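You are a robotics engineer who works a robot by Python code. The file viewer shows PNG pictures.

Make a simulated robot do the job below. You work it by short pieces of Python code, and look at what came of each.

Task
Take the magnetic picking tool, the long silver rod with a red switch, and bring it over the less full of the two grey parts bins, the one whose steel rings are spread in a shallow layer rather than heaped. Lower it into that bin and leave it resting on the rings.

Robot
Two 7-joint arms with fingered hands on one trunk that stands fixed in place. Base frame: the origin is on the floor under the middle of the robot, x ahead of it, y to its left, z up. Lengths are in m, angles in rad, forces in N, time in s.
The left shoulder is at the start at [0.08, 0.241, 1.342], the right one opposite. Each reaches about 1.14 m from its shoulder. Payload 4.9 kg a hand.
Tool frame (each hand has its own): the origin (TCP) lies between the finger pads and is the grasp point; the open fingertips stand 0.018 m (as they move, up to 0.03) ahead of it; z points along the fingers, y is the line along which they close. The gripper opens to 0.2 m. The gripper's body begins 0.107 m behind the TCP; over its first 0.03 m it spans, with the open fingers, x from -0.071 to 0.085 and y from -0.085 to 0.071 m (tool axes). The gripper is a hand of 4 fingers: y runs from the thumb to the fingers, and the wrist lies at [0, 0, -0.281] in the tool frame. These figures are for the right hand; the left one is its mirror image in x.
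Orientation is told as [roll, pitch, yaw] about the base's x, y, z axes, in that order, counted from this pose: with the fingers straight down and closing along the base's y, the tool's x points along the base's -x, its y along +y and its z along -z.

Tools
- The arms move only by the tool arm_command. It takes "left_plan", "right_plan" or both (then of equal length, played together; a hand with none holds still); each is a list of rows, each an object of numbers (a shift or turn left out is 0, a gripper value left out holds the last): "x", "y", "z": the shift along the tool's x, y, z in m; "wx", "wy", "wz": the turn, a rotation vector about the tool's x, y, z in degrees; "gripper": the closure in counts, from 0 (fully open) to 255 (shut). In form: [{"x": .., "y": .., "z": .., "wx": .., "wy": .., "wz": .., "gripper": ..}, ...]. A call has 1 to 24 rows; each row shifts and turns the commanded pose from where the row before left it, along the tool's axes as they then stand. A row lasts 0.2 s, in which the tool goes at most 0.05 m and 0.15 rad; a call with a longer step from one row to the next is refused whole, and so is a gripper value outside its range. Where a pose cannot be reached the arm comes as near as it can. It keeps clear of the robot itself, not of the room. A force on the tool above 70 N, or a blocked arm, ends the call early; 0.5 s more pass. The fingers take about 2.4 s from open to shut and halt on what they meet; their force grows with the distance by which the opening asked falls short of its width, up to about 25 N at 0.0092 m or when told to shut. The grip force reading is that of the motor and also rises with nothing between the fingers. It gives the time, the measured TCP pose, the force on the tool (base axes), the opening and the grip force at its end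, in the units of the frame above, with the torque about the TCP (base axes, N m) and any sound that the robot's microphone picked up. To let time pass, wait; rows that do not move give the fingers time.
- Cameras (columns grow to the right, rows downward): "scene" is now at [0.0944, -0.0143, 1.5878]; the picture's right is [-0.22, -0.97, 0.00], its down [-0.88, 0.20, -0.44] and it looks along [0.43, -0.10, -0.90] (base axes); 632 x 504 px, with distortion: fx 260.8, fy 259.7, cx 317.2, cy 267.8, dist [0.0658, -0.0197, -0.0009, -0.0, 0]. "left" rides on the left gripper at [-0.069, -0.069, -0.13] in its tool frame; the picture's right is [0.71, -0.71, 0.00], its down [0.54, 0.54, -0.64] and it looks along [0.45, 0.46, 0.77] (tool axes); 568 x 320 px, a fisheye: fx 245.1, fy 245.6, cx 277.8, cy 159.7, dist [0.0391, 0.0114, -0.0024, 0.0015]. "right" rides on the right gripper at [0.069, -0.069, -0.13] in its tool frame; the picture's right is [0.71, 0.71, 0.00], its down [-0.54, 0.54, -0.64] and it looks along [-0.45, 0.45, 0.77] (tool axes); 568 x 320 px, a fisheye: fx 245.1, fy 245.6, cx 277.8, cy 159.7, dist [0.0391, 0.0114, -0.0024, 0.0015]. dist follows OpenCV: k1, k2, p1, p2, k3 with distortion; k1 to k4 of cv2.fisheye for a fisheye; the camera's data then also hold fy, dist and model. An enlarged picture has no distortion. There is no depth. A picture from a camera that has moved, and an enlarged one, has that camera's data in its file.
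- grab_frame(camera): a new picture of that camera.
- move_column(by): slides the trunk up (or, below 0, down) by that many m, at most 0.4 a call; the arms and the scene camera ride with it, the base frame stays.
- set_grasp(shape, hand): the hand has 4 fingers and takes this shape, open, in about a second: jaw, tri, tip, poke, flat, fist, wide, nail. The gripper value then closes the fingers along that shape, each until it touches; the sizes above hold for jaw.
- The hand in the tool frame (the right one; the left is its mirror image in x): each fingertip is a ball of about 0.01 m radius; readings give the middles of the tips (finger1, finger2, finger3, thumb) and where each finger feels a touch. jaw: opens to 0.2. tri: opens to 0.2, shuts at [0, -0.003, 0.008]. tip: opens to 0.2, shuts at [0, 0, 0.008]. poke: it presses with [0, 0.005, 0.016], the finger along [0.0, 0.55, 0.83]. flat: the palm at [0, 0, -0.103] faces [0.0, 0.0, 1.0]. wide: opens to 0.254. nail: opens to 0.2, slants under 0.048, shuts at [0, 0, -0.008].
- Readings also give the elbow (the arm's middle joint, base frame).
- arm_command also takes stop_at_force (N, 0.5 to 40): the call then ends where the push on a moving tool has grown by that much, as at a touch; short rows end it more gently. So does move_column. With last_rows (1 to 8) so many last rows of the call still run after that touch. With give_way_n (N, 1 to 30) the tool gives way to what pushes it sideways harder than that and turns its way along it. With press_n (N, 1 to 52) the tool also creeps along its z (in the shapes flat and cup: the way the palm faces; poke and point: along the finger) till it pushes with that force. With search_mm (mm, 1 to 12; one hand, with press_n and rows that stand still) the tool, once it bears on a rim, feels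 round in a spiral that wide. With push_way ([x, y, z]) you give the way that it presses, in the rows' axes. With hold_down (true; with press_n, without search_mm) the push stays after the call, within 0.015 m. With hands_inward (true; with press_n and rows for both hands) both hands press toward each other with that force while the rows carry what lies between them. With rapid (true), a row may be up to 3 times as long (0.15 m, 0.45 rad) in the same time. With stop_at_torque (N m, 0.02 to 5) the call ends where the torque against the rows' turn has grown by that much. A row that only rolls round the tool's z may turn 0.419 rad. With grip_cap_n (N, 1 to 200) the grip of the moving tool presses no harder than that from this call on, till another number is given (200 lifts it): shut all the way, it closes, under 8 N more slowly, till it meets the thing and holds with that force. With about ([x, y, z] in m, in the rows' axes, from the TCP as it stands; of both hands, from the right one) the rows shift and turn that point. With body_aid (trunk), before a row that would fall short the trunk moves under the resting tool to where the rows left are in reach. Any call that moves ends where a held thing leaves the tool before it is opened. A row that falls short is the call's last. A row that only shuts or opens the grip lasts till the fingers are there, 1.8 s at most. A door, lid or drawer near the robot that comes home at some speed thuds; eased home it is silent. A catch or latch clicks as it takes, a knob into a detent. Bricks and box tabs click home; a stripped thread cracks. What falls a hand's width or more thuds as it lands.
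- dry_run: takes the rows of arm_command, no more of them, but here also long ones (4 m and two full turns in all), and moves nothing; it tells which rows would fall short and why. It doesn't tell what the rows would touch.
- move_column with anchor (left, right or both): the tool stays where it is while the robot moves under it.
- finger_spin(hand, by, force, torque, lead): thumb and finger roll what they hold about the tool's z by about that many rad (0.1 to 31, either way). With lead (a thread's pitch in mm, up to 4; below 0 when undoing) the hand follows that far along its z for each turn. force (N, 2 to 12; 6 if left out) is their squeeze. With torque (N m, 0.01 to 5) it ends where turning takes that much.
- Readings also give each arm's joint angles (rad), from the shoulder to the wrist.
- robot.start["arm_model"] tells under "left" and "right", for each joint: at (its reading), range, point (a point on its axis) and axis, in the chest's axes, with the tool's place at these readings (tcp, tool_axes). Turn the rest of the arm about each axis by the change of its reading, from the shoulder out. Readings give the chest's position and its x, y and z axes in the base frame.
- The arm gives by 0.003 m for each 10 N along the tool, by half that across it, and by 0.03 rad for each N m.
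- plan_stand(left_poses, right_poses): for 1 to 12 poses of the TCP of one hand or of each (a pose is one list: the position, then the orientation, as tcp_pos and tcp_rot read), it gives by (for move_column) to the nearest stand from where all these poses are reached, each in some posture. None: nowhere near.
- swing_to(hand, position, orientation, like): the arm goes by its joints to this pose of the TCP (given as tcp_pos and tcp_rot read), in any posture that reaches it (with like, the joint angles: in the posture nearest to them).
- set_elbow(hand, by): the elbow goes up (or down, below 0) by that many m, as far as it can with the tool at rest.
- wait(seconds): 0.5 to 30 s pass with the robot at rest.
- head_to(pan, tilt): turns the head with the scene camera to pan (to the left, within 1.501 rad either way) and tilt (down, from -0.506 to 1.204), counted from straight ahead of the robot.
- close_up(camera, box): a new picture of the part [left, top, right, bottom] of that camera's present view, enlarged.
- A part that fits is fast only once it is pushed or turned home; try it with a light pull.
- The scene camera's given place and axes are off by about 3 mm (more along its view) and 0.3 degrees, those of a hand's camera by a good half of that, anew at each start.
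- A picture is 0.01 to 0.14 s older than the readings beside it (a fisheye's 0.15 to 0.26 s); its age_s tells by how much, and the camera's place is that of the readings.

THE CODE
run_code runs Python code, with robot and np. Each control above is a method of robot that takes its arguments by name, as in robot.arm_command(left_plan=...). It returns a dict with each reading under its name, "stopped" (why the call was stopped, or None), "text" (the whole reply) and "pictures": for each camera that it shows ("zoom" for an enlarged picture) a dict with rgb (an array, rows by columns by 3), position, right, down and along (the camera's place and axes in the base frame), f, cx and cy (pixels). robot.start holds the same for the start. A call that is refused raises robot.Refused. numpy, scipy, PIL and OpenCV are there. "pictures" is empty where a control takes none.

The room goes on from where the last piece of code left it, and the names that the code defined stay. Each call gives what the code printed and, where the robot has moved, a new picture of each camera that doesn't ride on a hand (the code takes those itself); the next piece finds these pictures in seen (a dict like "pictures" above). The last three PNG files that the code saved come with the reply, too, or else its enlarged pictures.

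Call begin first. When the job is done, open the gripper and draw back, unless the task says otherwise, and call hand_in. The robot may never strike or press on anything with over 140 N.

Request:
begin()

```text
The code runs in /workdir/runs/start0.
t: 0.0
left_tcp_pos: [0.5641, 0.1612, 0.7577]
left_tcp_rot: [-0.002, 0.003, 0.001]
left_wrist_force: [-0.3, 0.7, -0.5]
left_moment: [-0.02, 0.05, 0.02]
left_grip_width: 0.1997
left_gripper_force: 0.1
left_shape: jaw
left_fingertips: [[-0.1102, -0.0007, 0.0072], [0.0011, 0.1105, 0.0077], [0.1104, 0.0002, 0.0081], [0.0001, -0.1098, 0.0078]]
left_joint angles: [-0.131, 0.124, -0.035, 1.878, 0.005, -2.002, 1.738]
left_elbow: [0.1766, 0.2281, 0.9019]
right_tcp_pos: [0.421, -0.2659, 0.7365]
right_tcp_rot: [0.0, 0.0, 0.0]
right_wrist_force: [-0.2, 1.1, -0.2]
right_moment: [0.01, -0.02, -0.02]
right_grip_width: 0.1998
right_gripper_force: 0.0
right_shape: jaw
right_fingertips: [[0.1092, 0.0005, 0.0072], [-0.0007, 0.1088, 0.0087], [-0.1091, 0.0003, 0.0079], [0.0, -0.1102, 0.0075]]
right_joint angles: [-0.044, -0.223, 0.096, 2.189, 0.023, -1.965, -1.613]
right_elbow: [0.0222, -0.2467, 0.8956]
trunk travel left (down, up): [-0.36, 0.48]
chest position: [0.0033, -0.0011, 1.3414]
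chest axes: [[1.0, -0.0002, -0.0025], [0.0002, 1.0, 0.0003], [0.0025, -0.0003, 1.0]]
head pan, tilt: [-0.225, 1.115]
at 0 s; pictures: scene
```

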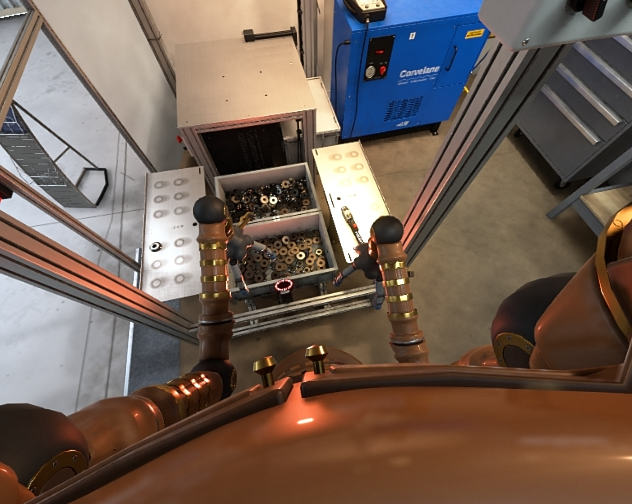

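```python
from PIL import Image
import json
def sv(p,name):
    Image.fromarray(p['rgb']).save(name)
print(robot.start.keys())
r=robot.close_up(camera='scene',box=[200,130,420,330])
print(r['text']); print({k:v for k,v in r['pictures']['zoom'].items() if k!='rgb'}, r['pictures']['zoom']['rgb'].shape)
z0=r['pictures']['zoom']
sv(z0,'a.png')
l=robot.grab_frame(camera='left')['pictures']['left']; sv(l,'l.png')
rr=robot.grab_frame(camera='right')['pictures']['right']; sv(rr,'r.png')
print({k:v for k,v in rr.items() if k!='rgb'})
print(robot.start['arm_model'])
```

```text
dict_keys(['stopped', 'text', 't', 'left_tcp_pos', 'left_tcp_rot', 'left_wrist_force', 'left_moment', 'left_grip_width', 'left_gripper_force', 'left_shape', 'left_fingertips', 'left_joint angles', 'left_elbow', 'right_tcp_pos', 'right_tcp_rot', 'right_wrist_force', 'right_moment', 'right_grip_width', 'right_gripper_force', 'right_shape', 'right_fingertips', 'right_joint angles', 'right_elbow', 'trunk travel left (down, up)', 'chest position', 'chest axes', 'head pan, tilt', 'pictures', 'arm_model'])
2.54 times; it has an f, cx and cy of its own
{'position': array([ 0.0944, -0.0143,  1.5878]), 'right': array([-2.237e-01, -9.747e-01,  3.000e-04]), 'down': array([-0.8763,  0.201 , -0.4379]), 'along': array([ 0.4267, -0.0982, -0.899 ]), 'f': 663.3, 'cx': 333.6, 'cy': 345.8, 'age_s': 0.022} (504, 632, 3)
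{'position': array([ 0.3527, -0.3343,  0.8657]), 'right': array([-0.7051,  0.7091,  0.0013]), 'down': array([0.5443, 0.54  , 0.6419]), 'along': array([ 0.4545,  0.4534, -0.7668]), 'f': 245.1, 'cx': 277.8, 'cy': 159.7, 'fy': 245.6, 'dist': array([ 0.0391,  0.0114, -0.0024,  0.0015]), 'model': 'fisheye', 'age_s': 0.181}
{'left': {'at': [-0.13142, 0.12479, -0.03403, 1.87867, 0.00436, -2.00172, 1.73782], 'range': [[-1.8675, 1.8675], [-1.15192, 2.16421], [-2.56563, 2.56563], [0.03491, 2.56563], [-2.86234, 2.86234], [-2.00713, 2.00713], [-3.00197, 3.00197]], 'point': [[0.0764, 0.2414, 0.1106], [0.0767, 0.2413, 0.0003], [0.0936, 0.2391, -0.1328], [0.1735, 0.2271, -0.4381], [0.3088, 0.2045, -0.4199], [0.5598, 0.1621, -0.3016], [0.5601, 0.1621, -0.3716]], 'axis': [[-0.0025, 0.0003, 1.0], [-0.1311, -0.9914, 0.0], [-0.1258, 0.0166, 0.9919], [-0.1645, -0.9864, -0.0044], [-0.8942, 0.151, -0.4214], [-0.1664, -0.9861, -0.0004], [-0.004, 0.0003, 1.0]], 'slides': [False, False, False, False, False, False, False], 'tcp': [0.5609, 0.162, -0.5824], 'tool_axes': [[-1.0, 0.0001, -0.004], [0.0001, 1.0, -0.0003], [0.004, -0.0003, -1.0]]}, 'right': {'at': [-0.04346, -0.2234, 0.09634, 2.18899, 0.02339, -1.96507, -1.61199], 'range': [[-1.8675, 1.8675], [-1.15192, 2.16421], [-2.56563, 2.56563], [0.03491, 2.56563], [-2.86234, 2.86234], [-2.00713, 2.00713], [-3.00197, 3.00197]], 'point': [[0.0764, -0.2405, 0.1107], [0.0767, -0.2405, 0.0004], [0.0473, -0.2419, -0.1305], [0.0192, -0.2472, -0.445], [0.1568, -0.2539, -0.4319], [0.4153, -0.2647, -0.323], [0.4156, -0.2647, -0.393]], 'axis': [[0.0025, -0.0003, -1.0], [0.0434, -0.9991, 0.0004], [-0.2189, -0.0099, -0.9757], [-0.0506, -0.9985, 0.0215], [0.9209, -0.0384, 0.3879], [-0.0416, -0.9991, 0.0], [0.0041, -0.0001, -1.0]], 'slides': [False, False, False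, False, False, False, False], 'tcp': [0.4165, -0.2647, -0.6037], 'tool_axes': [[-1.0, 0.0005, -0.0041], [0.0005, 1.0, -0.0001], [0.0041, -0.0001, -1.0]]}}
at 0 s; pictures: a.png, l.png, r.png
```

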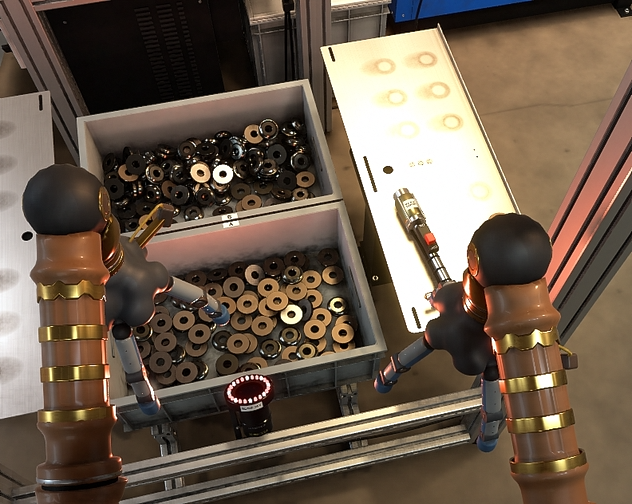

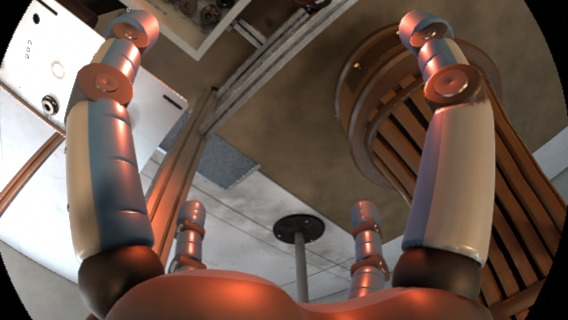

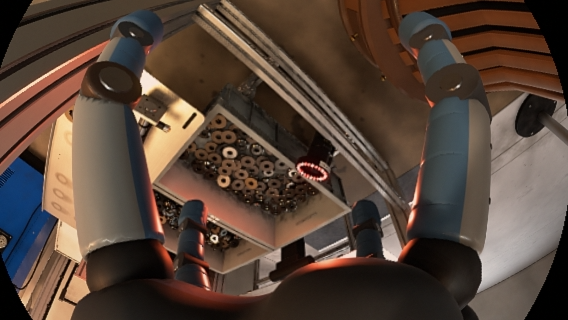

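```python
z1=robot.close_up(camera='scene',box=[315,180,420,290])['pictures']['zoom']; sv(z1,'a.png')
z2=robot.close_up(camera='scene',box=[215,160,340,260])['pictures']['zoom']; sv(z2,'b.png')
z3=robot.close_up(camera='scene',box=[225,215,350,315])['pictures']['zoom']; sv(z3,'c.png')
```

```text
at 0 s; pictures: a.png, b.png, c.png
```

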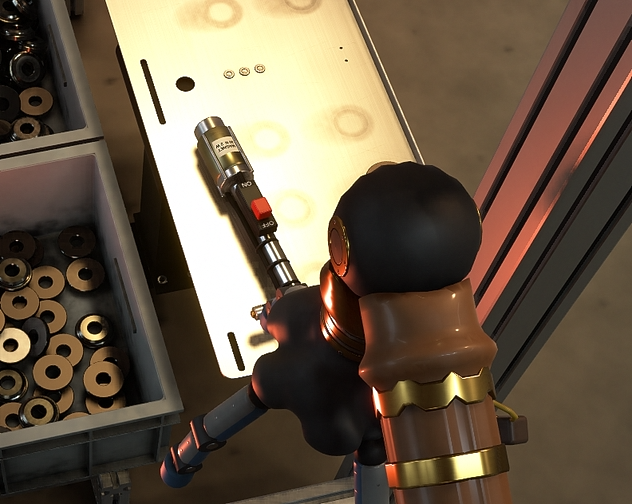

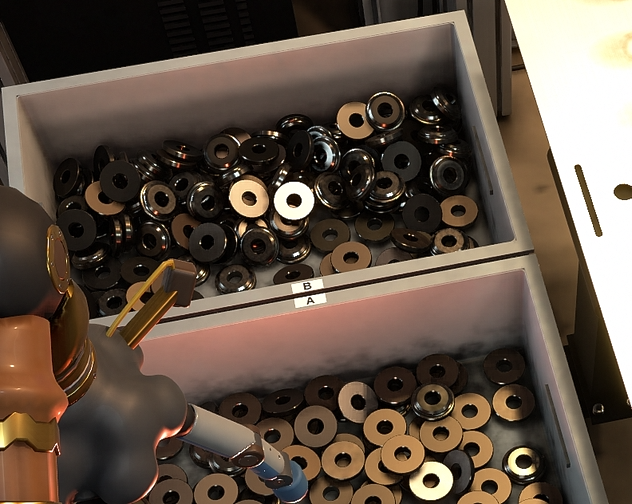

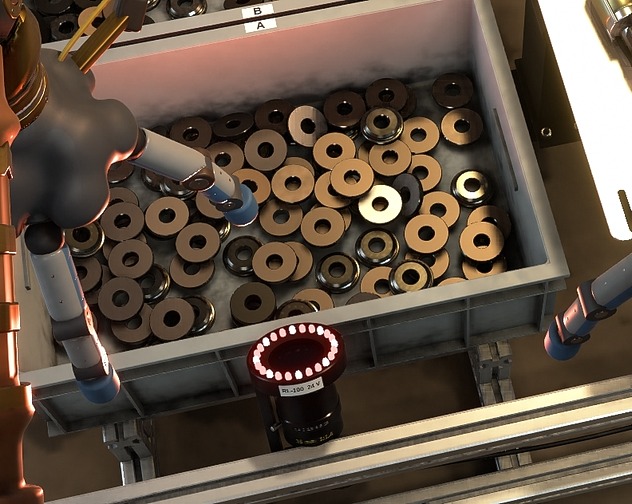

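```python
import cv2
from scipy.spatial.transform import Rotation as Rot
R0=np.diag([-1.,1,-1])
def Rm(rpy): return Rot.from_euler('xyz',rpy).as_matrix()@R0
def rpy(R): return Rot.from_matrix(R@R0.T).as_euler('xyz')
S={'last':robot.start}
def upd(r):
    S['last']=r; return r
def pose(h):
    r=S['last']; return np.array(r[h+'_tcp_pos']),Rm(r[h+'_tcp_rot'])
def show(r,h='right'):
    print('t',r['t'],'stopped',r['stopped'])
    for k in ['tcp_pos','tcp_rot','wrist_force','moment','grip_width','gripper_force','joint angles','elbow']:
        print(' ',k,r.get(h+'_'+k))
def rows_to(p0,Ra,p1,Rb,step=0.03,astep=0.1,n=None):
    rv=Rot.from_matrix(Ra.T@Rb).as_rotvec()
    if n is None: n=int(max(1,np.ceil(np.linalg.norm(p1-p0)/step),np.ceil(np.linalg.norm(rv)/astep)))
    rows=[];R=Ra.copy();dR=Rot.from_rotvec(rv/n).as_matrix()
    for i in range(n):
        d=R.T@((p1-p0)/n); w=np.degrees(rv/n)
        rows.append(dict(x=float(d[0]),y=float(d[1]),z=float(d[2]),wx=float(w[0]),wy=float(w[1]),wz=float(w[2])))
        R=R@dR
    return rows
def move(h,p=None,R=None,step=0.03,astep=0.1,dry=False,**kw):
    p0,Ra=pose(h)
    p1=p0 if p is None else np.array(p,float); Rb=Ra if R is None else R
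    rows=rows_to(p0,Ra,p1,Rb,step,astep)
    if dry:
        r=robot.dry_run(**{h+'_plan':rows[:24]}); print(r['text']); return r
    for i in range(0,len(rows),24):
        r=upd(robot.arm_command(**{h+'_plan':rows[i:i+24]},**kw))
        if r['stopped']: break
    return r
def ray(pic,u,v):
    fx=pic['f'];fy=pic.get('fy',fx)
    K=np.array([[fx,0,pic['cx']],[0,fy,pic['cy']],[0,0,1]])
    pt=np.array([[[u,v]]],float)
    if 'dist' in pic and pic['dist'] is not None:
        if pic.get('model')=='fisheye': xy=cv2.fisheye.undistortPoints(pt,K,np.array(pic['dist'],float))[0,0]
        else: xy=cv2.undistortPoints(pt,K,np.array(pic['dist'],float))[0,0]
    else: xy=np.array([(u-pic['cx'])/fx,(v-pic['cy'])/fy])
    d=xy[0]*np.array(pic['right'])+xy[1]*np.array(pic['down'])+np.array(pic['along'])
    return np.array(pic['position']),d/np.linalg.norm(d)
def onz(pic,u,v,z):
    o,d=ray(pic,u,v); return o+d*(z-o[2])/d[2]
def tri(obs):
    A=np.zeros((3,3));b=np.zeros(3);rs=[ray(*o) for o in obs]
    for o,d in rs:
        M=np.eye(3)-np.outer(d,d);A+=M;b+=M@o
    p=np.linalg.solve(A,b)
    return p,[round(float(np.linalg.norm(np.cross(p-o,d))),4) for o,d in rs]
def proj(pic,P):
    P=np.atleast_2d(np.array(P,float))
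    M=np.array([pic['right'],pic['down'],pic['along']]);C=(P-pic['position'])@M.T
    fx=pic['f'];fy=pic.get('fy',fx)
    K=np.array([[fx,0,pic['cx']],[0,fy,pic['cy']],[0,0,1]])
    if 'dist' in pic and pic['dist'] is not None:
        if pic.get('model')=='fisheye': return cv2.fisheye.projectPoints(C[None],np.zeros(3),np.zeros(3),K,np.array(pic['dist'],float))[0][0]
        return cv2.projectPoints(C,np.zeros(3),np.zeros(3),K,np.array(pic['dist'],float))[0][:,0]
    return C[:,:2]/C[:,2:]*[fx,fy]+[pic['cx'],pic['cy']]
def cam(c): return robot.grab_frame(camera=c)['pictures'][c]
def zoom(c,box): return robot.close_up(camera=c,box=box)['pictures']['zoom']
s0=robot.start['pictures']['scene']; r0=rr; l0=l
zr0=zoom('right',[110,60,250,180]); sv(zr0,'a.png')
print(move('right',[0.421,-0.266,0.86],dry=True)['stopped'])
r=move('right',[0.421,-0.266,0.86]); print(r['text'])
r1=cam('right'); sv(r1,'r.png')
```

```text
every row is in reach
right fingertips at the last pose, as now bent (base frame): [[0.31, -0.265, 0.852], [0.419, -0.156, 0.852], [0.528, -0.265, 0.852], [0.419, -0.375, 0.852]]
None
t: 6.1
left_tcp_pos: [0.564, 0.1607, 0.7581]
left_tcp_rot: [0.0, 0.003, 0.001]
left_wrist_force: [0.7, -0.5, 0.6]
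left_moment: [-0.01, 0.01, 0.02]
left_grip_width: 0.1997
left_gripper_force: 0.1
left_shape: jaw
left_fingertips: [[-0.1102, -0.0007, 0.0072], [0.0011, 0.1105, 0.0077], [0.1104, 0.0002, 0.0081], [0.0001, -0.1098, 0.0078]]
left_joint angles: [-0.131, 0.126, -0.035, 1.881, 0.005, -2.005, 1.738]
left_elbow: [0.1766, 0.2281, 0.9019]
right_tcp_pos: [0.4204, -0.2644, 0.8578]
right_tcp_rot: [0.002, 0.002, 0.0]
right_wrist_force: [0.1, 0.6, -0.7]
right_moment: [0.02, 0.01, 0.02]
right_grip_width: 0.1998
right_gripper_force: 0.2
right_shape: jaw
right_fingertips: [[0.1092, 0.0005, 0.0072], [-0.0007, 0.1088, 0.0087], [-0.1091, 0.0003, 0.0079], [0.0, -0.1102, 0.0075]]
right_joint angles: [-1.651, -0.82, 1.246, 2.393, 0.829, -1.918, -0.675]
right_elbow: [0.1462, -0.5553, 1.0306]
right joints allow a turn about the tool's z of: [3.665, -2.443]
trunk travel left (down, up): [-0.36, 0.48]
chest position: [0.0029, -0.0022, 1.3422]
chest axes: [[1.0, 0.0, -0.0029], [0.0, 1.0, 0.0012], [0.0029, -0.0012, 1.0]]
head pan, tilt: [-0.225, 1.115]
at 6 s; pictures: scene, a.png, r.png
```

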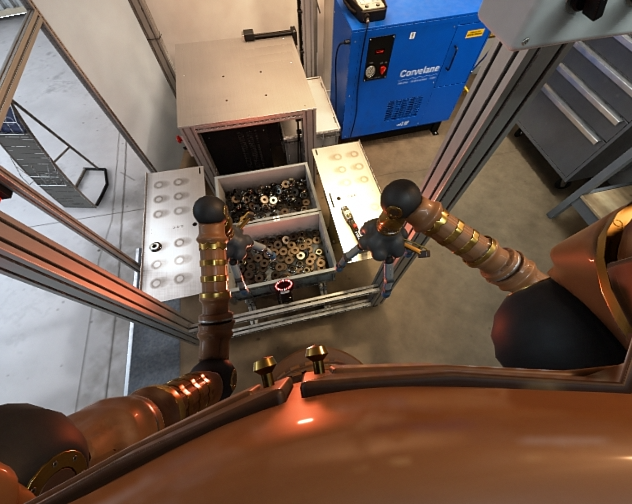

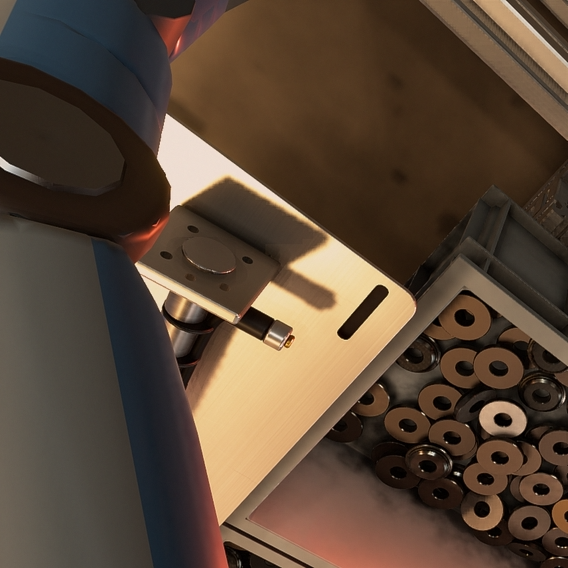

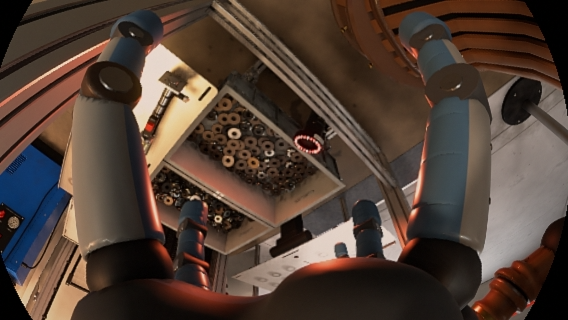

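```python
zr1=zoom('right',[120,50,240,170]); sv(zr1,'a.png')
zr1b=zoom('right',[140,60,360,280]); sv(zr1b,'b.png')
zs1=zoom('scene',[315,180,420,290]); sv(zs1,'c.png')
for z in (zr0,zr1,zr1b,zs1): print({k:v for k,v in z.items() if k!='rgb'})
```

```text
{'position': array([ 0.3527, -0.3343,  0.8657]), 'right': array([-0.7051,  0.7091,  0.0013]), 'down': array([0.5443, 0.54  , 0.6419]), 'along': array([ 0.4545,  0.4534, -0.7668]), 'f': 780.2, 'cx': 656.9, 'cy': 441.2, 'age_s': 0.181}
{'position': array([ 0.3508, -0.3331,  0.989 ]), 'right': array([-0.7056,  0.7086,  0.002 ]), 'down': array([0.544 , 0.5399, 0.6422]), 'along': array([ 0.4541,  0.4543, -0.7665]), 'f': 899.7, 'cx': 707.6, 'cy': 507.8, 'age_s': 0.191}
{'position': array([ 0.3508, -0.3331,  0.989 ]), 'right': array([-0.7056,  0.7086,  0.002 ]), 'down': array([0.544 , 0.5399, 0.6422]), 'along': array([ 0.4541,  0.4543, -0.7665]), 'f': 536.2, 'cx': 363.8, 'cy': 253.4, 'age_s': 0.191}
{'position': array([ 0.095 , -0.0157,  1.5874]), 'right': array([-2.234e-01, -9.747e-01, -5.000e-04]), 'down': array([-0.8765,  0.2012, -0.4373]), 'along': array([ 0.4264, -0.0973, -0.8993]), 'f': 1198.5, 'cx': 87.0, 'cy': 401.9, 'age_s': 0.032}
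at 6 s; pictures: a.png, b.png, c.png
```

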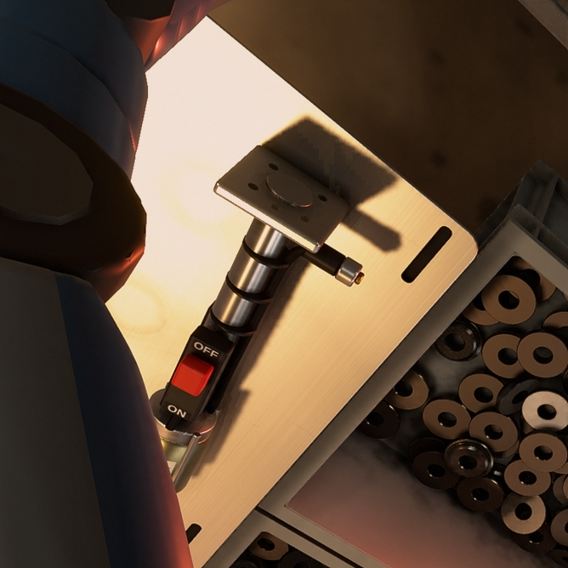

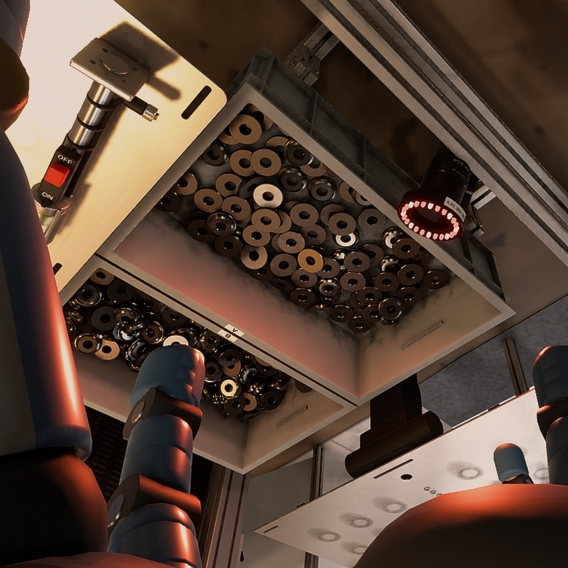

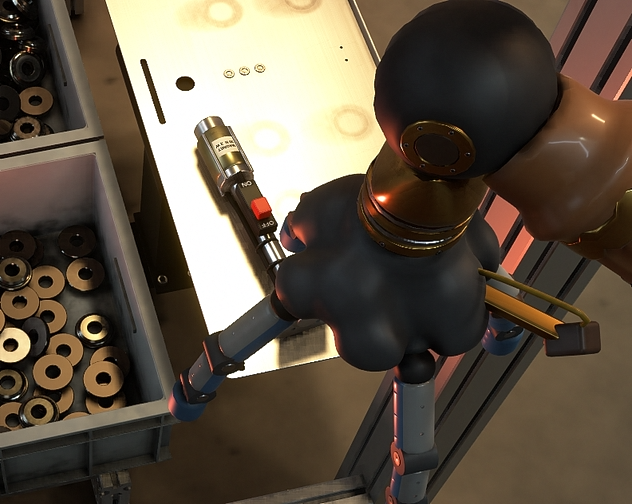

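```python
np.set_printoptions(precision=4,suppress=True)
print('switch',tri([(zr1,192,373),(zs1,261,205)]))
print('slot',tri([(z1,236,351),(zr1,427,254),(zr0,363,312)]))
print('conn',tri([(z1,254,314),(zr1,360,277),(zr0,291,341)]))
print('A near right',tri([(z3,570,275),(zr1b,246,82),(z1,183,408)]))
print('label',tri([(z3,260,24),(zr1b,233,331)]))
print('ringlight',tri([(z3,296,353),(zr1b,431,219)]))
print('white ring',tri([(z3,380,204),(zr1b,267,196),(zr1,546,412),(zr0,503,418)]))
print('flange center',tri([(zr1,289,186),(zr0,208,254)]))
print('flange c1',tri([(zr1,318,250),(zr0,237,321)]))
print('flange c2',tri([(zr1,260,146),(zr0,179,206)]))
print('flange c3',tri([(zr1,349,205),(zr0,280,264)]))
```

```text
switch (array([ 0.7712, -0.3554,  0.5332]), [0.0092, 0.0092])
slot (array([ 0.6268, -0.2933,  0.4939]), [0.009, 0.0045, 0.0049])
conn (array([ 0.6512, -0.3148,  0.5191]), [0.0101, 0.0048, 0.0055])
A near right (array([ 0.6376, -0.2519,  0.3654]), [0.0022, 0.007, 0.0048])
label (array([1.0372, 0.0124, 0.3401]), [0.0059, 0.0059])
ringlight (array([0.5953, 0.036 , 0.4051]), [0.0049, 0.0049])
white ring (array([ 0.8429, -0.0828,  0.2067]), [0.0092, 0.0023, 0.0031, 0.005])
flange center (array([ 0.6296, -0.3659,  0.5159]), [0.0003, 0.0003])
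flange c1 (array([ 0.6384, -0.3376,  0.5357]), [0.001, 0.001])
flange c2 (array([ 0.6381, -0.3904,  0.4861]), [0.0007, 0.0007])
flange c3 (array([ 0.6376, -0.3388,  0.4783]), [0.0005, 0.0005])
at 6 s; pictures: none, as the robot has not moved
```

```python
s1=cam('scene')
r=upd(robot.head_to(pan=-0.6,tilt=0.6)); s2=cam('scene'); sv(s2,'a.png')
r=upd(robot.head_to(pan=0.5,tilt=0.6)); s3=cam('scene'); sv(s3,'b.png')
r=upd(robot.head_to(pan=0.0,tilt=0.9)); s4=cam('scene')
for s in (s2,s3,s4): print(s['position'])
```

```text
[ 0.1076 -0.0516  1.6267]
[0.1122 0.0404 1.627 ]
[ 0.11   -0.0018  1.6021]
at 10 s; pictures: scene, a.png, b.png
```

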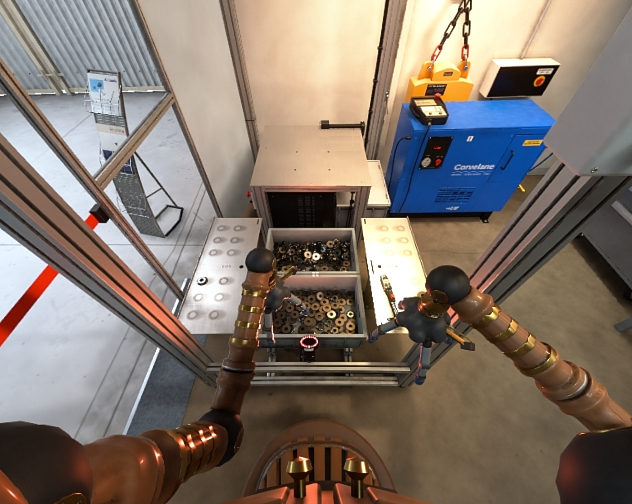

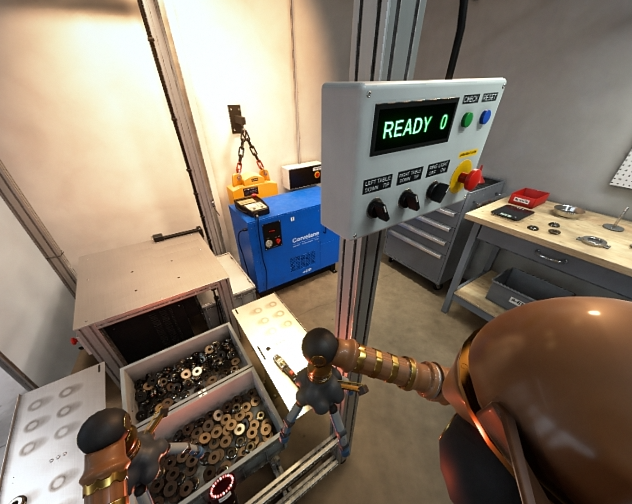

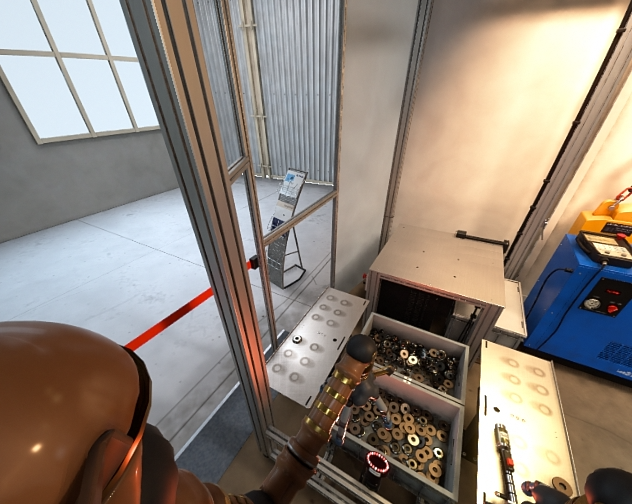

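```python
print('junction',tri([(r1,213,3),(r0,200,7),(s0,378,288)]))
for z in (0,0.1,0.2,0.3): print(z,onz(s4,405,386,z),onz(s4,215,386,z),onz(s2,345,460,z))
def az(p,u,v):
    o,d=ray(p,u,v); return o[:2], np.degrees(np.arctan2(d[1],d[0]))
for a in [(s2,340,260),(s2,383,260),(s2,352,30),(s2,423,30),(s4,500,235),(s4,560,250),(s0,440,160),(s0,480,170),(s3,130,10),(s3,195,10)]: print(a[1:],az(*a))
print('box corner',tri([(s2,355,232),(s4,594,171),(s0,526,42)]))
sv(zoom('scene',[330,240,490,400]),'a.png')
sv(zoom('right',[0,0,240,240]),'b.png')
```

```text
junction (array([ 0.4783, -0.4094,  0.4014]), [0.0019, 0.0048, 0.0065])
0 [ 0.5118 -0.4983  0.    ] [ 0.5128  0.5802 -0.    ] [ 0.5019 -0.4971  0.    ]
0.1 [ 0.4867 -0.4674  0.1   ] [0.4877 0.5438 0.1   ] [ 0.4776 -0.4697  0.1   ]
0.2 [ 0.4617 -0.4364  0.2   ] [0.4625 0.5075 0.2   ] [ 0.4534 -0.4423  0.2   ]
0.3 [ 0.4366 -0.4054  0.3   ] [0.4374 0.4712 0.3   ] [ 0.4291 -0.415   0.3   ]
(340, 260) (array([ 0.1076, -0.0516]), np.float64(-40.22982989073437))
(383, 260) (array([ 0.1076, -0.0516]), np.float64(-50.95434779420984))
(352, 30) (array([ 0.1076, -0.0516]), np.float64(-39.79267528549177))
(423, 30) (array([ 0.1076, -0.0516]), np.float64(-50.636302053595585))
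(500, 235) (array([ 0.11  , -0.0018]), np.float64(-43.61676949810563))
(560, 250) (array([ 0.11  , -0.0018]), np.float64(-53.14660757616465))
(440, 160) (array([ 0.0944, -0.0143]), np.float64(-42.783112176147824))
(480, 170) (array([ 0.0944, -0.0143]), np.float64(-51.301423234442225))
(130, 10) (array([0.1122, 0.0404]), np.float64(55.168041634427325))
(195, 10) (array([0.1122, 0.0404]), np.float64(46.699191969859214))
box corner (array([ 0.4216, -0.3503,  1.4077]), [0.0023, 0.0026, 0.0004])
at 10 s; pictures: a.png, b.png
```

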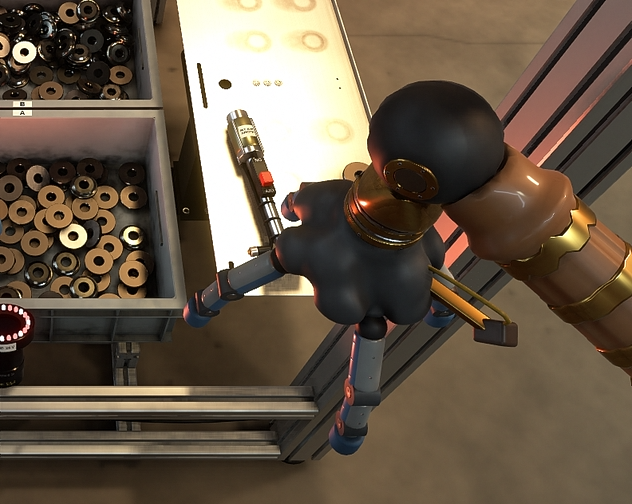

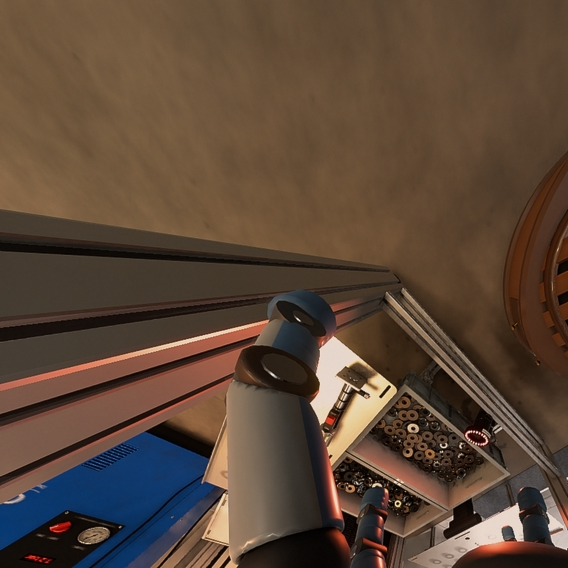

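```python
AM=robot.start['arm_model']
def fk(h,q,chest=None,CA=None):
    m=AM[h]; R=np.eye(3); t=np.zeros(3); pts=[]
    for i in range(7):
        p=np.array(m['point'][i]); a=np.array(m['axis'][i]); a=a/np.linalg.norm(a)
        pts.append(R@p+t)
        Ri=Rot.from_rotvec(a*(q[i]-m['at'][i])).as_matrix()
        t=R@(p-Ri@p)+t; R=R@Ri
    tcp=R@np.array(m['tcp'])+t; Rt=R@np.array(m['tool_axes']).T
    if chest is None: chest=np.array(S['last']['chest position']); CA=np.array(S['last']['chest axes']).T
    if CA is None: CA=np.eye(3)
    return CA@tcp+chest, CA@Rt, np.array(pts)@CA.T+chest
for h in ('left','right'):
    p,R,pts=fk(h,S['last'][h+'_joint angles']); print(p,rpy(R),pts[3],pts[5]); print(pose(h)[0],S['last'][h+'_elbow'])
from scipy.optimize import least_squares
def ik(h,p,R,q0,chest=None,elbow_y=None,w=0.01):
    rg=np.array(AM[h]['range'])
    def f(q):
        a,b,pts=fk(h,q,chest)
        e=[(a-p)*10,Rot.from_matrix(b.T@R).as_rotvec()*3,w*(q-q0)]
        if elbow_y is not None: e.append([0.5*(pts[3][1]-elbow_y)])
        return np.concatenate(e)
    s=least_squares(f,np.clip(q0,rg[:,0]+.031,rg[:,1]-.031),bounds=(rg[:,0]+.03,rg[:,1]-.03))
    a,b,pts=fk(h,s.x,chest)
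    return s.x,np.linalg.norm(a-p),np.linalg.norm(Rot.from_matrix(b.T@R).as_rotvec()),pts[3],pts[5]
for P in ([0.75,-0.355,0.51,0,0,0],[0.75,-0.355,0.7,0,0,0],[0.78,-0.05,0.24,0,0,0],[0.78,-0.05,0.6,0,0,0],[0.82,0.0,0.24,0,0,0],[0.82,0.0,0.24,0,-0.3,0]):
    print(P,robot.plan_stand(right_poses=[P])['text'])
```

```text
[0.5623 0.1606 0.7599] [ 0.0022 -0.0017  0.0001] [0.1757 0.2254 0.904 ] [0.5619 0.16   1.0407]
[0.564  0.1607 0.7581] [0.1766, 0.2281, 0.9019]
[ 0.4168 -0.2648  0.861 ] [ 0.0018 -0.0002 -0.001 ] [ 0.1442 -0.5562  1.027 ] [ 0.4167 -0.2653  1.1417]
[ 0.4204 -0.2645  0.8578] [0.1462, -0.5553, 1.0306]
[0.75, -0.355, 0.51, 0, 0, 0] by: -0.3
[0.75, -0.355, 0.7, 0, 0, 0] by: -0.2
[0.78, -0.05, 0.24, 0, 0, 0] by: None
[0.78, -0.05, 0.6, 0, 0, 0] by: -0.3
[0.82, 0.0, 0.24, 0, 0, 0] by: None
[0.82, 0.0, 0.24, 0, -0.3, 0] by: None
at 10 s; pictures: scene
```

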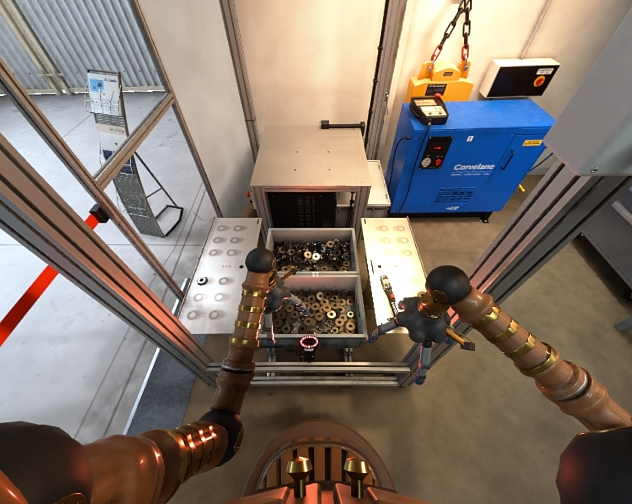

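```python
ch=np.array([0.003,-0.001,1.342-0.36])
qd=np.array([0,0.8,0,0.8,0,-0.8,-1.6])
for x in (0.72,0.76,0.8,0.84):
  for y in (-0.1,0.0):
    for pit in (0,-0.3,-0.5):
        q,e,ea,el,wr=ik('right',np.array([x,y,0.23]),Rm([0,pit,0]),qd,ch)
        print(x,y,pit,round(e,3),round(ea,3),q.round(2),el.round(2),robot.plan_stand(right_poses=[[x,y,0.23,0,pit,0]])['text'])
```

```text
0.72 -0.1 0 0.0 0.0 [-0.2   0.5  -0.03  0.92  0.02 -1.43 -1.34] [ 0.33 -0.19  0.61] by: None
0.72 -0.1 -0.3 0.0 0.0 [-0.19  0.28 -0.08  1.22 -0.06 -1.22 -1.29] [ 0.24 -0.21  0.56] by: -0.3
0.72 -0.1 -0.5 0.0 0.0 [-0.19  0.17 -0.11  1.32 -0.14 -1.02 -1.23] [ 0.19 -0.22  0.55] by: -0.3
0.72 0.0 0 0.0 0.0 [-0.35  0.61 -0.03  0.75  0.02 -1.36 -1.2 ] [ 0.35 -0.14  0.64] by: None
0.72 0.0 -0.3 0.0 0.0 [-0.34  0.37 -0.11  1.1  -0.09 -1.2  -1.1 ] [ 0.27 -0.17  0.58] by: -0.3
0.72 0.0 -0.5 0.0 0.0 [-0.34  0.26 -0.15  1.21 -0.22 -1.03 -1.01] [ 0.22 -0.19  0.56] by: -0.3
0.76 -0.1 0 0.0 0.0 [-0.2   0.65 -0.01  0.67  0.01 -1.32 -1.36] [ 0.38 -0.18  0.65] by: None
0.76 -0.1 -0.3 0.0 0.0 [-0.2   0.39 -0.06  1.07 -0.06 -1.17 -1.3 ] [ 0.28 -0.2   0.58] by: -0.3
0.76 -0.1 -0.5 0.0 0.0 [-0.2   0.26 -0.08  1.2  -0.13 -0.98 -1.25] [ 0.23 -0.21  0.56] by: -0.3
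0.76 0.0 0 0.0 0.0 [-0.34  0.84 -0.    0.32  0.   -1.16 -1.23] [ 0.42 -0.12  0.71] by: None
0.76 0.0 -0.3 0.0 0.0 [-0.34  0.48 -0.08  0.93 -0.09 -1.14 -1.13] [ 0.31 -0.16  0.61] by: None
0.76 0.0 -0.5 0.0 0.0 [-0.35  0.35 -0.11  1.07 -0.21 -0.98 -1.03] [ 0.26 -0.17  0.58] by: None
0.8 -0.1 0 0.005 0.014 [-0.2   0.9   0.    0.19 -0.   -1.08 -1.38] [ 0.45 -0.17  0.74] by: None
0.8 -0.1 -0.3 0.0 0.0 [-0.2   0.51 -0.04  0.88 -0.06 -1.1  -1.32] [ 0.33 -0.19  0.61] by: None
0.8 -0.1 -0.5 0.0 0.0 [-0.2   0.37 -0.06  1.04 -0.13 -0.93 -1.26] [ 0.28 -0.2   0.58] by: None
0.8 0.0 0 0.019 0.048 [-0.32  0.91 -0.01  0.19  0.01 -1.06 -1.25] [ 0.44 -0.12  0.74] by: None
0.8 0.0 -0.3 0.0 0.0 [-0.34  0.61 -0.05  0.7  -0.09 -1.04 -1.15] [ 0.35 -0.14  0.64] by: None
0.8 0.0 -0.5 0.0 0.0 [-0.35  0.46 -0.08  0.9  -0.21 -0.91 -1.05] [ 0.3  -0.16  0.6 ] by: None
0.84 -0.1 0 0.026 0.066 [-0.18  0.92 -0.03  0.19  0.03 -1.04 -1.38] [ 0.45 -0.17  0.74] by: None
0.84 -0.1 -0.3 0.0 0.0 [-0.2   0.66 -0.02  0.62 -0.06 -0.99 -1.33] [ 0.38 -0.18  0.66] by: None
0.84 -0.1 -0.5 0.0 0.0 [-0.21  0.49 -0.04  0.85 -0.13 -0.86 -1.27] [ 0.32 -0.19  0.61] by: None
0.84 0.0 0 0.04 0.099 [-0.3   0.93 -0.08  0.19  0.08 -1.02 -1.25] [ 0.44 -0.13  0.75] by: None
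0.84 0.0 -0.3 0.002 0.004 [-0.34  0.88 -0.05  0.19 -0.09 -0.8  -1.14] [ 0.43 -0.12  0.73] by: None
0.84 0.0 -0.5 0.0 0.0 [-0.35  0.6  -0.06  0.66 -0.21 -0.82 -1.06] [ 0.35 -0.14  0.64] by: None
at 10 s; pictures: scene
```

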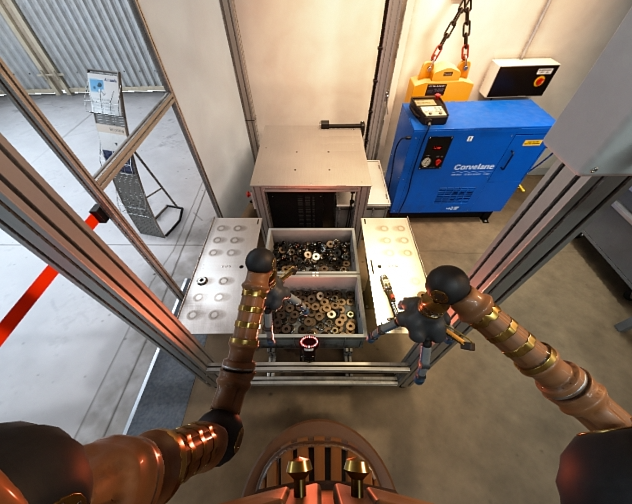

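```python
def Rz(a): return Rot.from_euler('z',a).as_matrix()
RL=Rm([0,-1.25,0])@Rz(-0.9)
pL=np.array([0.66,0.27,1.09])
q,e,ea,el,wr=ik('left',pL,RL,np.array(S['last']['left_joint angles'])); print(q,e,ea,el,wr)
move('left',pL,RL,dry=True)
```

```text
[ 0.0243 -0.0612  0.0713  2.489   0.0996 -1.1802  2.4077] 2.994738531567402e-06 1.965747282375557e-05 [0.0932 0.2428 0.8936] [0.3935 0.27   1.1785]
every row is in reach
left fingertips at the last pose, as now bent (base frame): [[0.688, 0.357, 1.152], [0.64, 0.339, 1.005], [0.645, 0.185, 1.022], [0.694, 0.203, 1.169]]
at 10 s; pictures: scene
```

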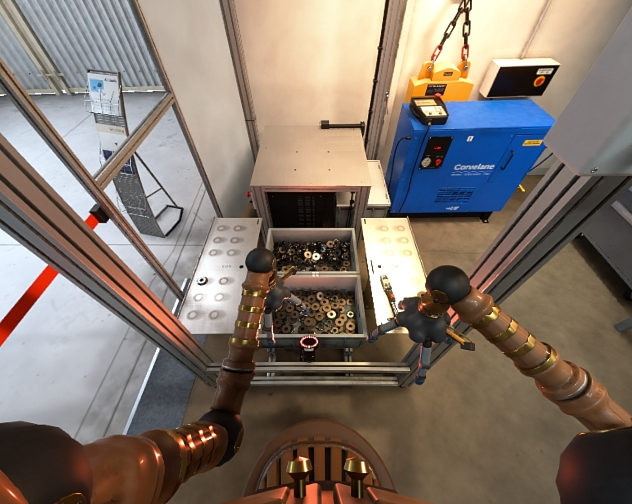

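```python
r=move('left',[0.63,0.19,0.82],Rm([0,-0.4,0])); show(r,'left')
r=move('left',pL,RL); show(r,'left')
r=move('right',[0.56,-0.21,0.86],Rm([0,-0.5,0])); show(r)
sv(cam('left'),'l.png')
```

```text
t 12.7 stopped None
  tcp_pos [0.6305, 0.192, 0.818]
  tcp_rot [0.003, -0.405, -0.001]
  wrist_force [-0.8, 0.0, 0.8]
  moment [0.0, 0.05, -0.02]
  grip_width 0.1997
  gripper_force 0.0
  joint angles [-0.098, 0.058, -0.014, 2.063, -0.045, -1.716, 1.665]
  elbow [0.1461, 0.2311, 0.896]
t 15.8 stopped None
  tcp_pos [0.6597, 0.2681, 1.0921]
  tcp_rot [-1.166, -0.626, 1.319]
  wrist_force [0.2, 0.6, -0.4]
  moment [0.0, 0.01, 0.03]
  grip_width 0.1997
  gripper_force 0.1
  joint angles [0.017, -0.056, 0.072, 2.501, 0.096, -1.199, 2.414]
  elbow [0.0959, 0.2433, 0.8916]
t 17.4 stopped None
  tcp_pos [0.5589, -0.211, 0.8604]
  tcp_rot [-0.001, -0.498, 0.003]
  wrist_force [-0.8, -0.6, 0.5]
  moment [-0.03, -0.01, 0.03]
  grip_width 0.1998
  gripper_force 0.0
  joint angles [-1.724, -0.703, 1.197, 2.335, 0.309, -1.616, -0.735]
  elbow [0.1598, -0.5102, 0.9928]
at 17 s; pictures: scene, l.png
```

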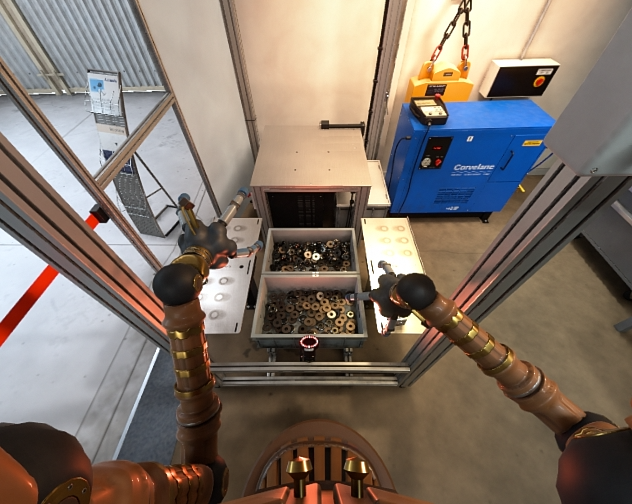

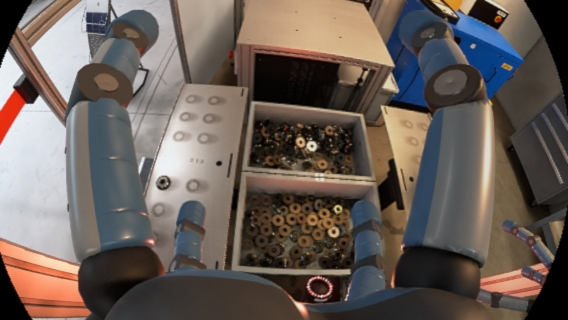

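```python
r=upd(robot.set_elbow(hand='right',by=-0.1)); show(r)
zl2=zoom('left',[215,90,400,290]); sv(zl2,'a.png')
zs2=zoom('scene',[230,220,400,360]); sv(zs2,'b.png')
r2=cam('right'); sv(r2,'r.png')
```

```text
t 20.7 stopped None
  tcp_pos [0.5592, -0.2108, 0.8603]
  tcp_rot [-0.002, -0.5, 0.004]
  wrist_force [-0.4, -0.1, -0.4]
  moment [-0.03, 0.0, -0.03]
  grip_width 0.1998
  gripper_force 0.0
  joint angles [-0.635, -0.136, 0.504, 2.335, -0.007, -1.719, -1.424]
  elbow [0.0708, -0.2728, 0.8927]
at 21 s; pictures: scene, a.png, b.png, r.png
```

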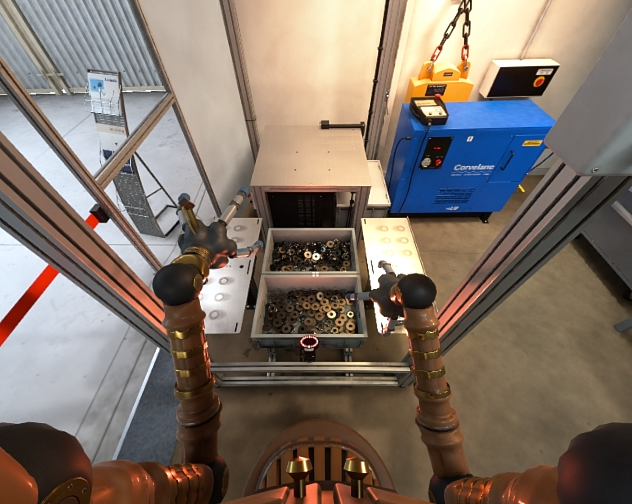

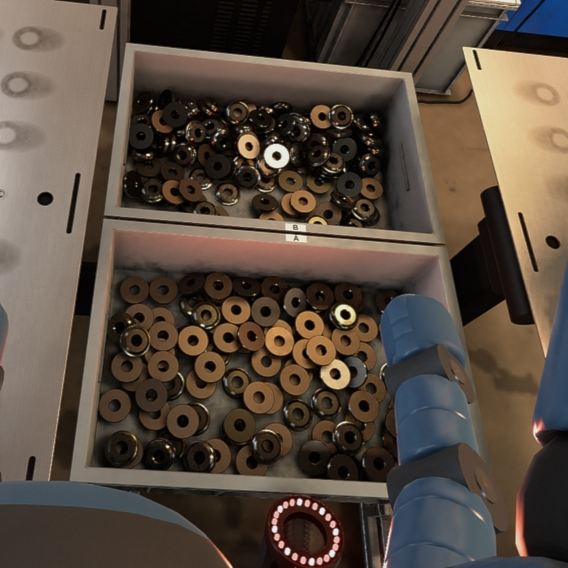

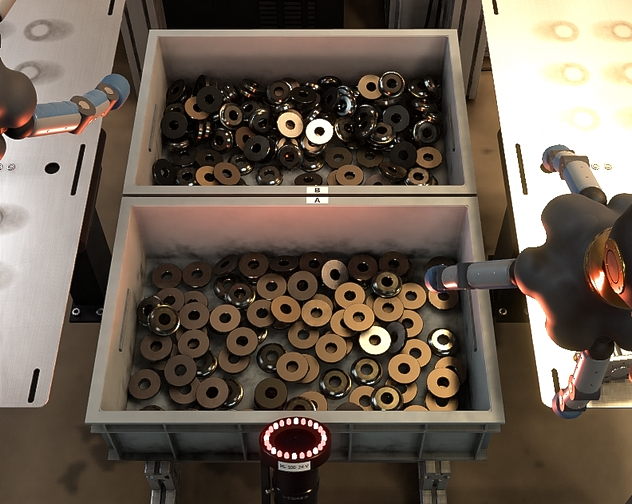

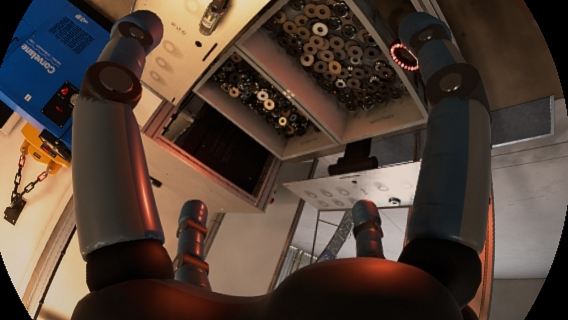

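```python
zr2=zoom('right',[190,0,430,170]); sv(zr2,'a.png')
print('A near left',tri([(zl2,70,481),(zs2,84,423),(zr1b,515,312)]))
print('A far left',tri([(zl2,103,220),(zs2,121,197),(zr1b,358,405)]))
print('A far right',tri([(zl2,447,247),(zs2,479,197),(zr1b,95,255)]))
print('A near right',tri([(zs2,505,423),(zr1b,246,82)]))
print('white ring A',tri([(zl2,335,374),(zs2,375,340),(zr1b,267,196)]))
print('ring A2',tri([(zl2,115,405),(zs2,144,384)]))
print('ring A3',tri([(zl2,258,396),(zs2,292,366)]))
print('ring A4',tri([(zl2,239,425),(zs2,270,393)]))
print('ring A5',tri([(zl2,320,350),(zs2,358,317)]))
print('ring A6',tri([(zl2,279,342),(zs2,316,312)]))
print('ring B1',tri([(zl2,276,155),(zs2,319,131)]))
print('ring B2',tri([(zl2,248,146),(zs2,290,124)]))
print('ring B3',tri([(zl2,340,116),(zs2,391,84)]))
print('ringlight',tri([(zl2,304,531),(zs2,295,438),(zr1b,431,219)]))
```

```text
A near left (array([0.6524, 0.3431, 0.3301]), [0.0019, 0.0045, 0.0034])
A far left (array([1.0486, 0.3434, 0.3304]), [0.0044, 0.0075, 0.0033])
A far right (array([ 1.0471, -0.2517,  0.335 ]), [0.004, 0.0098, 0.0059])
A near right (array([ 0.6391, -0.2513,  0.3581]), [0.0054, 0.0054])
white ring A (array([ 0.854 , -0.0796,  0.1943]), [0.0036, 0.0086, 0.0054])
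ring A2 (array([0.7823, 0.2953, 0.1882]), [0.0036, 0.0036])
ring A3 (array([0.812 , 0.056 , 0.1892]), [0.0052, 0.0052])
ring A4 (array([0.7624, 0.0901, 0.1945]), [0.0048, 0.0048])
ring A5 (array([ 0.8949, -0.054 ,  0.2028]), [0.0058, 0.0058])
ring A6 (array([0.9057, 0.0176, 0.1996]), [0.0066, 0.0066])
ring B1 (array([1.3009, 0.0117, 0.2105]), [0.0055, 0.0055])
ring B2 (array([1.3224, 0.0693, 0.2051]), [0.0065, 0.0065])
ring B3 (array([ 1.415 , -0.1332,  0.2215]), [0.0062, 0.0062])
ringlight (array([0.6038, 0.0444, 0.3877]), [0.0039, 0.0086, 0.0066])
at 21 s; pictures: a.png
```

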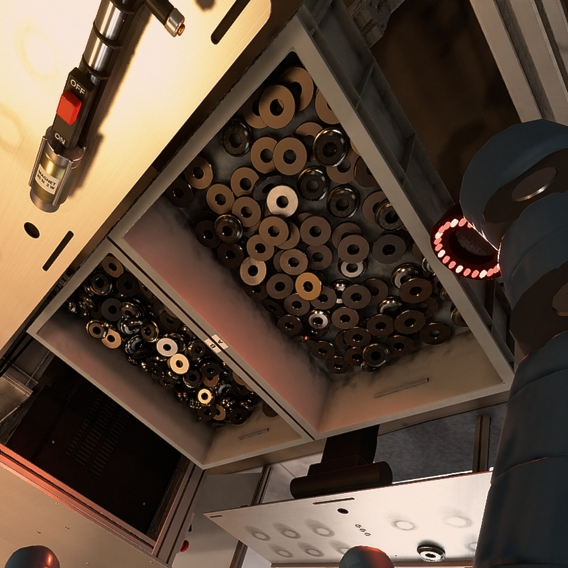

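```python
r=move('right',[0.62,-0.22,0.92],Rm([0,-0.5,0])); show(r)
r=upd(robot.move_column(by=-0.24)); show(r); print(r['chest position'],r['left_tcp_pos'],r['left_elbow'])
zs3=zoom('scene',[370,220,490,350]); sv(zs3,'a.png')
for p,R in (([0.68,-0.27,0.70],Rm([0,-0.2,-0.7])),([0.72,-0.35,0.68],Rm([0,0,-0.7]))):
    q,e,ea,el,wr=ik('right',np.array(p),R,np.array(r['right_joint angles'])); print(q,e,ea,el,wr)
    move('right',p,R,dry=True)
```

```text
t 22.3 stopped None
  tcp_pos [0.6205, -0.2175, 0.92]
  tcp_rot [0.003, -0.499, -0.007]
  wrist_force [0.2, 0.1, -0.4]
  moment [0.03, -0.02, 0.0]
  grip_width 0.1998
  gripper_force 0.1
  joint angles [-0.581, 0.115, 0.555, 2.271, -0.072, -1.866, -1.59]
  elbow [0.1655, -0.2139, 0.9022]
t 25.8 stopped None
  tcp_pos [0.6205, -0.2184, 0.6802]
  tcp_rot [0.003, -0.499, -0.007]
  wrist_force [-0.5, 0.2, 0.9]
  moment [-0.02, -0.02, 0.0]
  grip_width 0.1998
  gripper_force 0.0
  joint angles [-0.565, 0.112, 0.538, 2.265, -0.068, -1.859, -1.587]
  elbow [0.1632, -0.2146, 0.6631]
[0.0025, 0.0006, 1.1047] [0.6601, 0.2684, 0.8526] [0.0931, 0.2436, 0.655]
[-0.7407  0.6649  0.9845  1.8853 -0.7052 -1.9771 -1.4415] 5.0403214936776575e-06 2.6313463027532003e-05 [ 0.3195 -0.0672  0.7671] [ 0.6373 -0.2341  0.9751]
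every row is in reach
right fingertips at the last pose, as now bent (base frame): [[0.599, -0.203, 0.67], [0.751, -0.188, 0.692], [0.763, -0.34, 0.714], [0.61, -0.356, 0.692]]
[-0.4681  0.8467  1.0198  1.575  -0.7677 -1.9771 -1.5903] 5.152213773559528e-06 3.213196022600847e-05 [ 0.407  -0.114   0.8249] [ 0.7199 -0.35    0.9607]
every row is in reach
right fingertips at the last pose, as now bent (base frame): [[0.636, -0.28, 0.672], [0.79, -0.267, 0.672], [0.803, -0.42, 0.673], [0.649, -0.435, 0.673]]
at 26 s; pictures: scene, a.png
```

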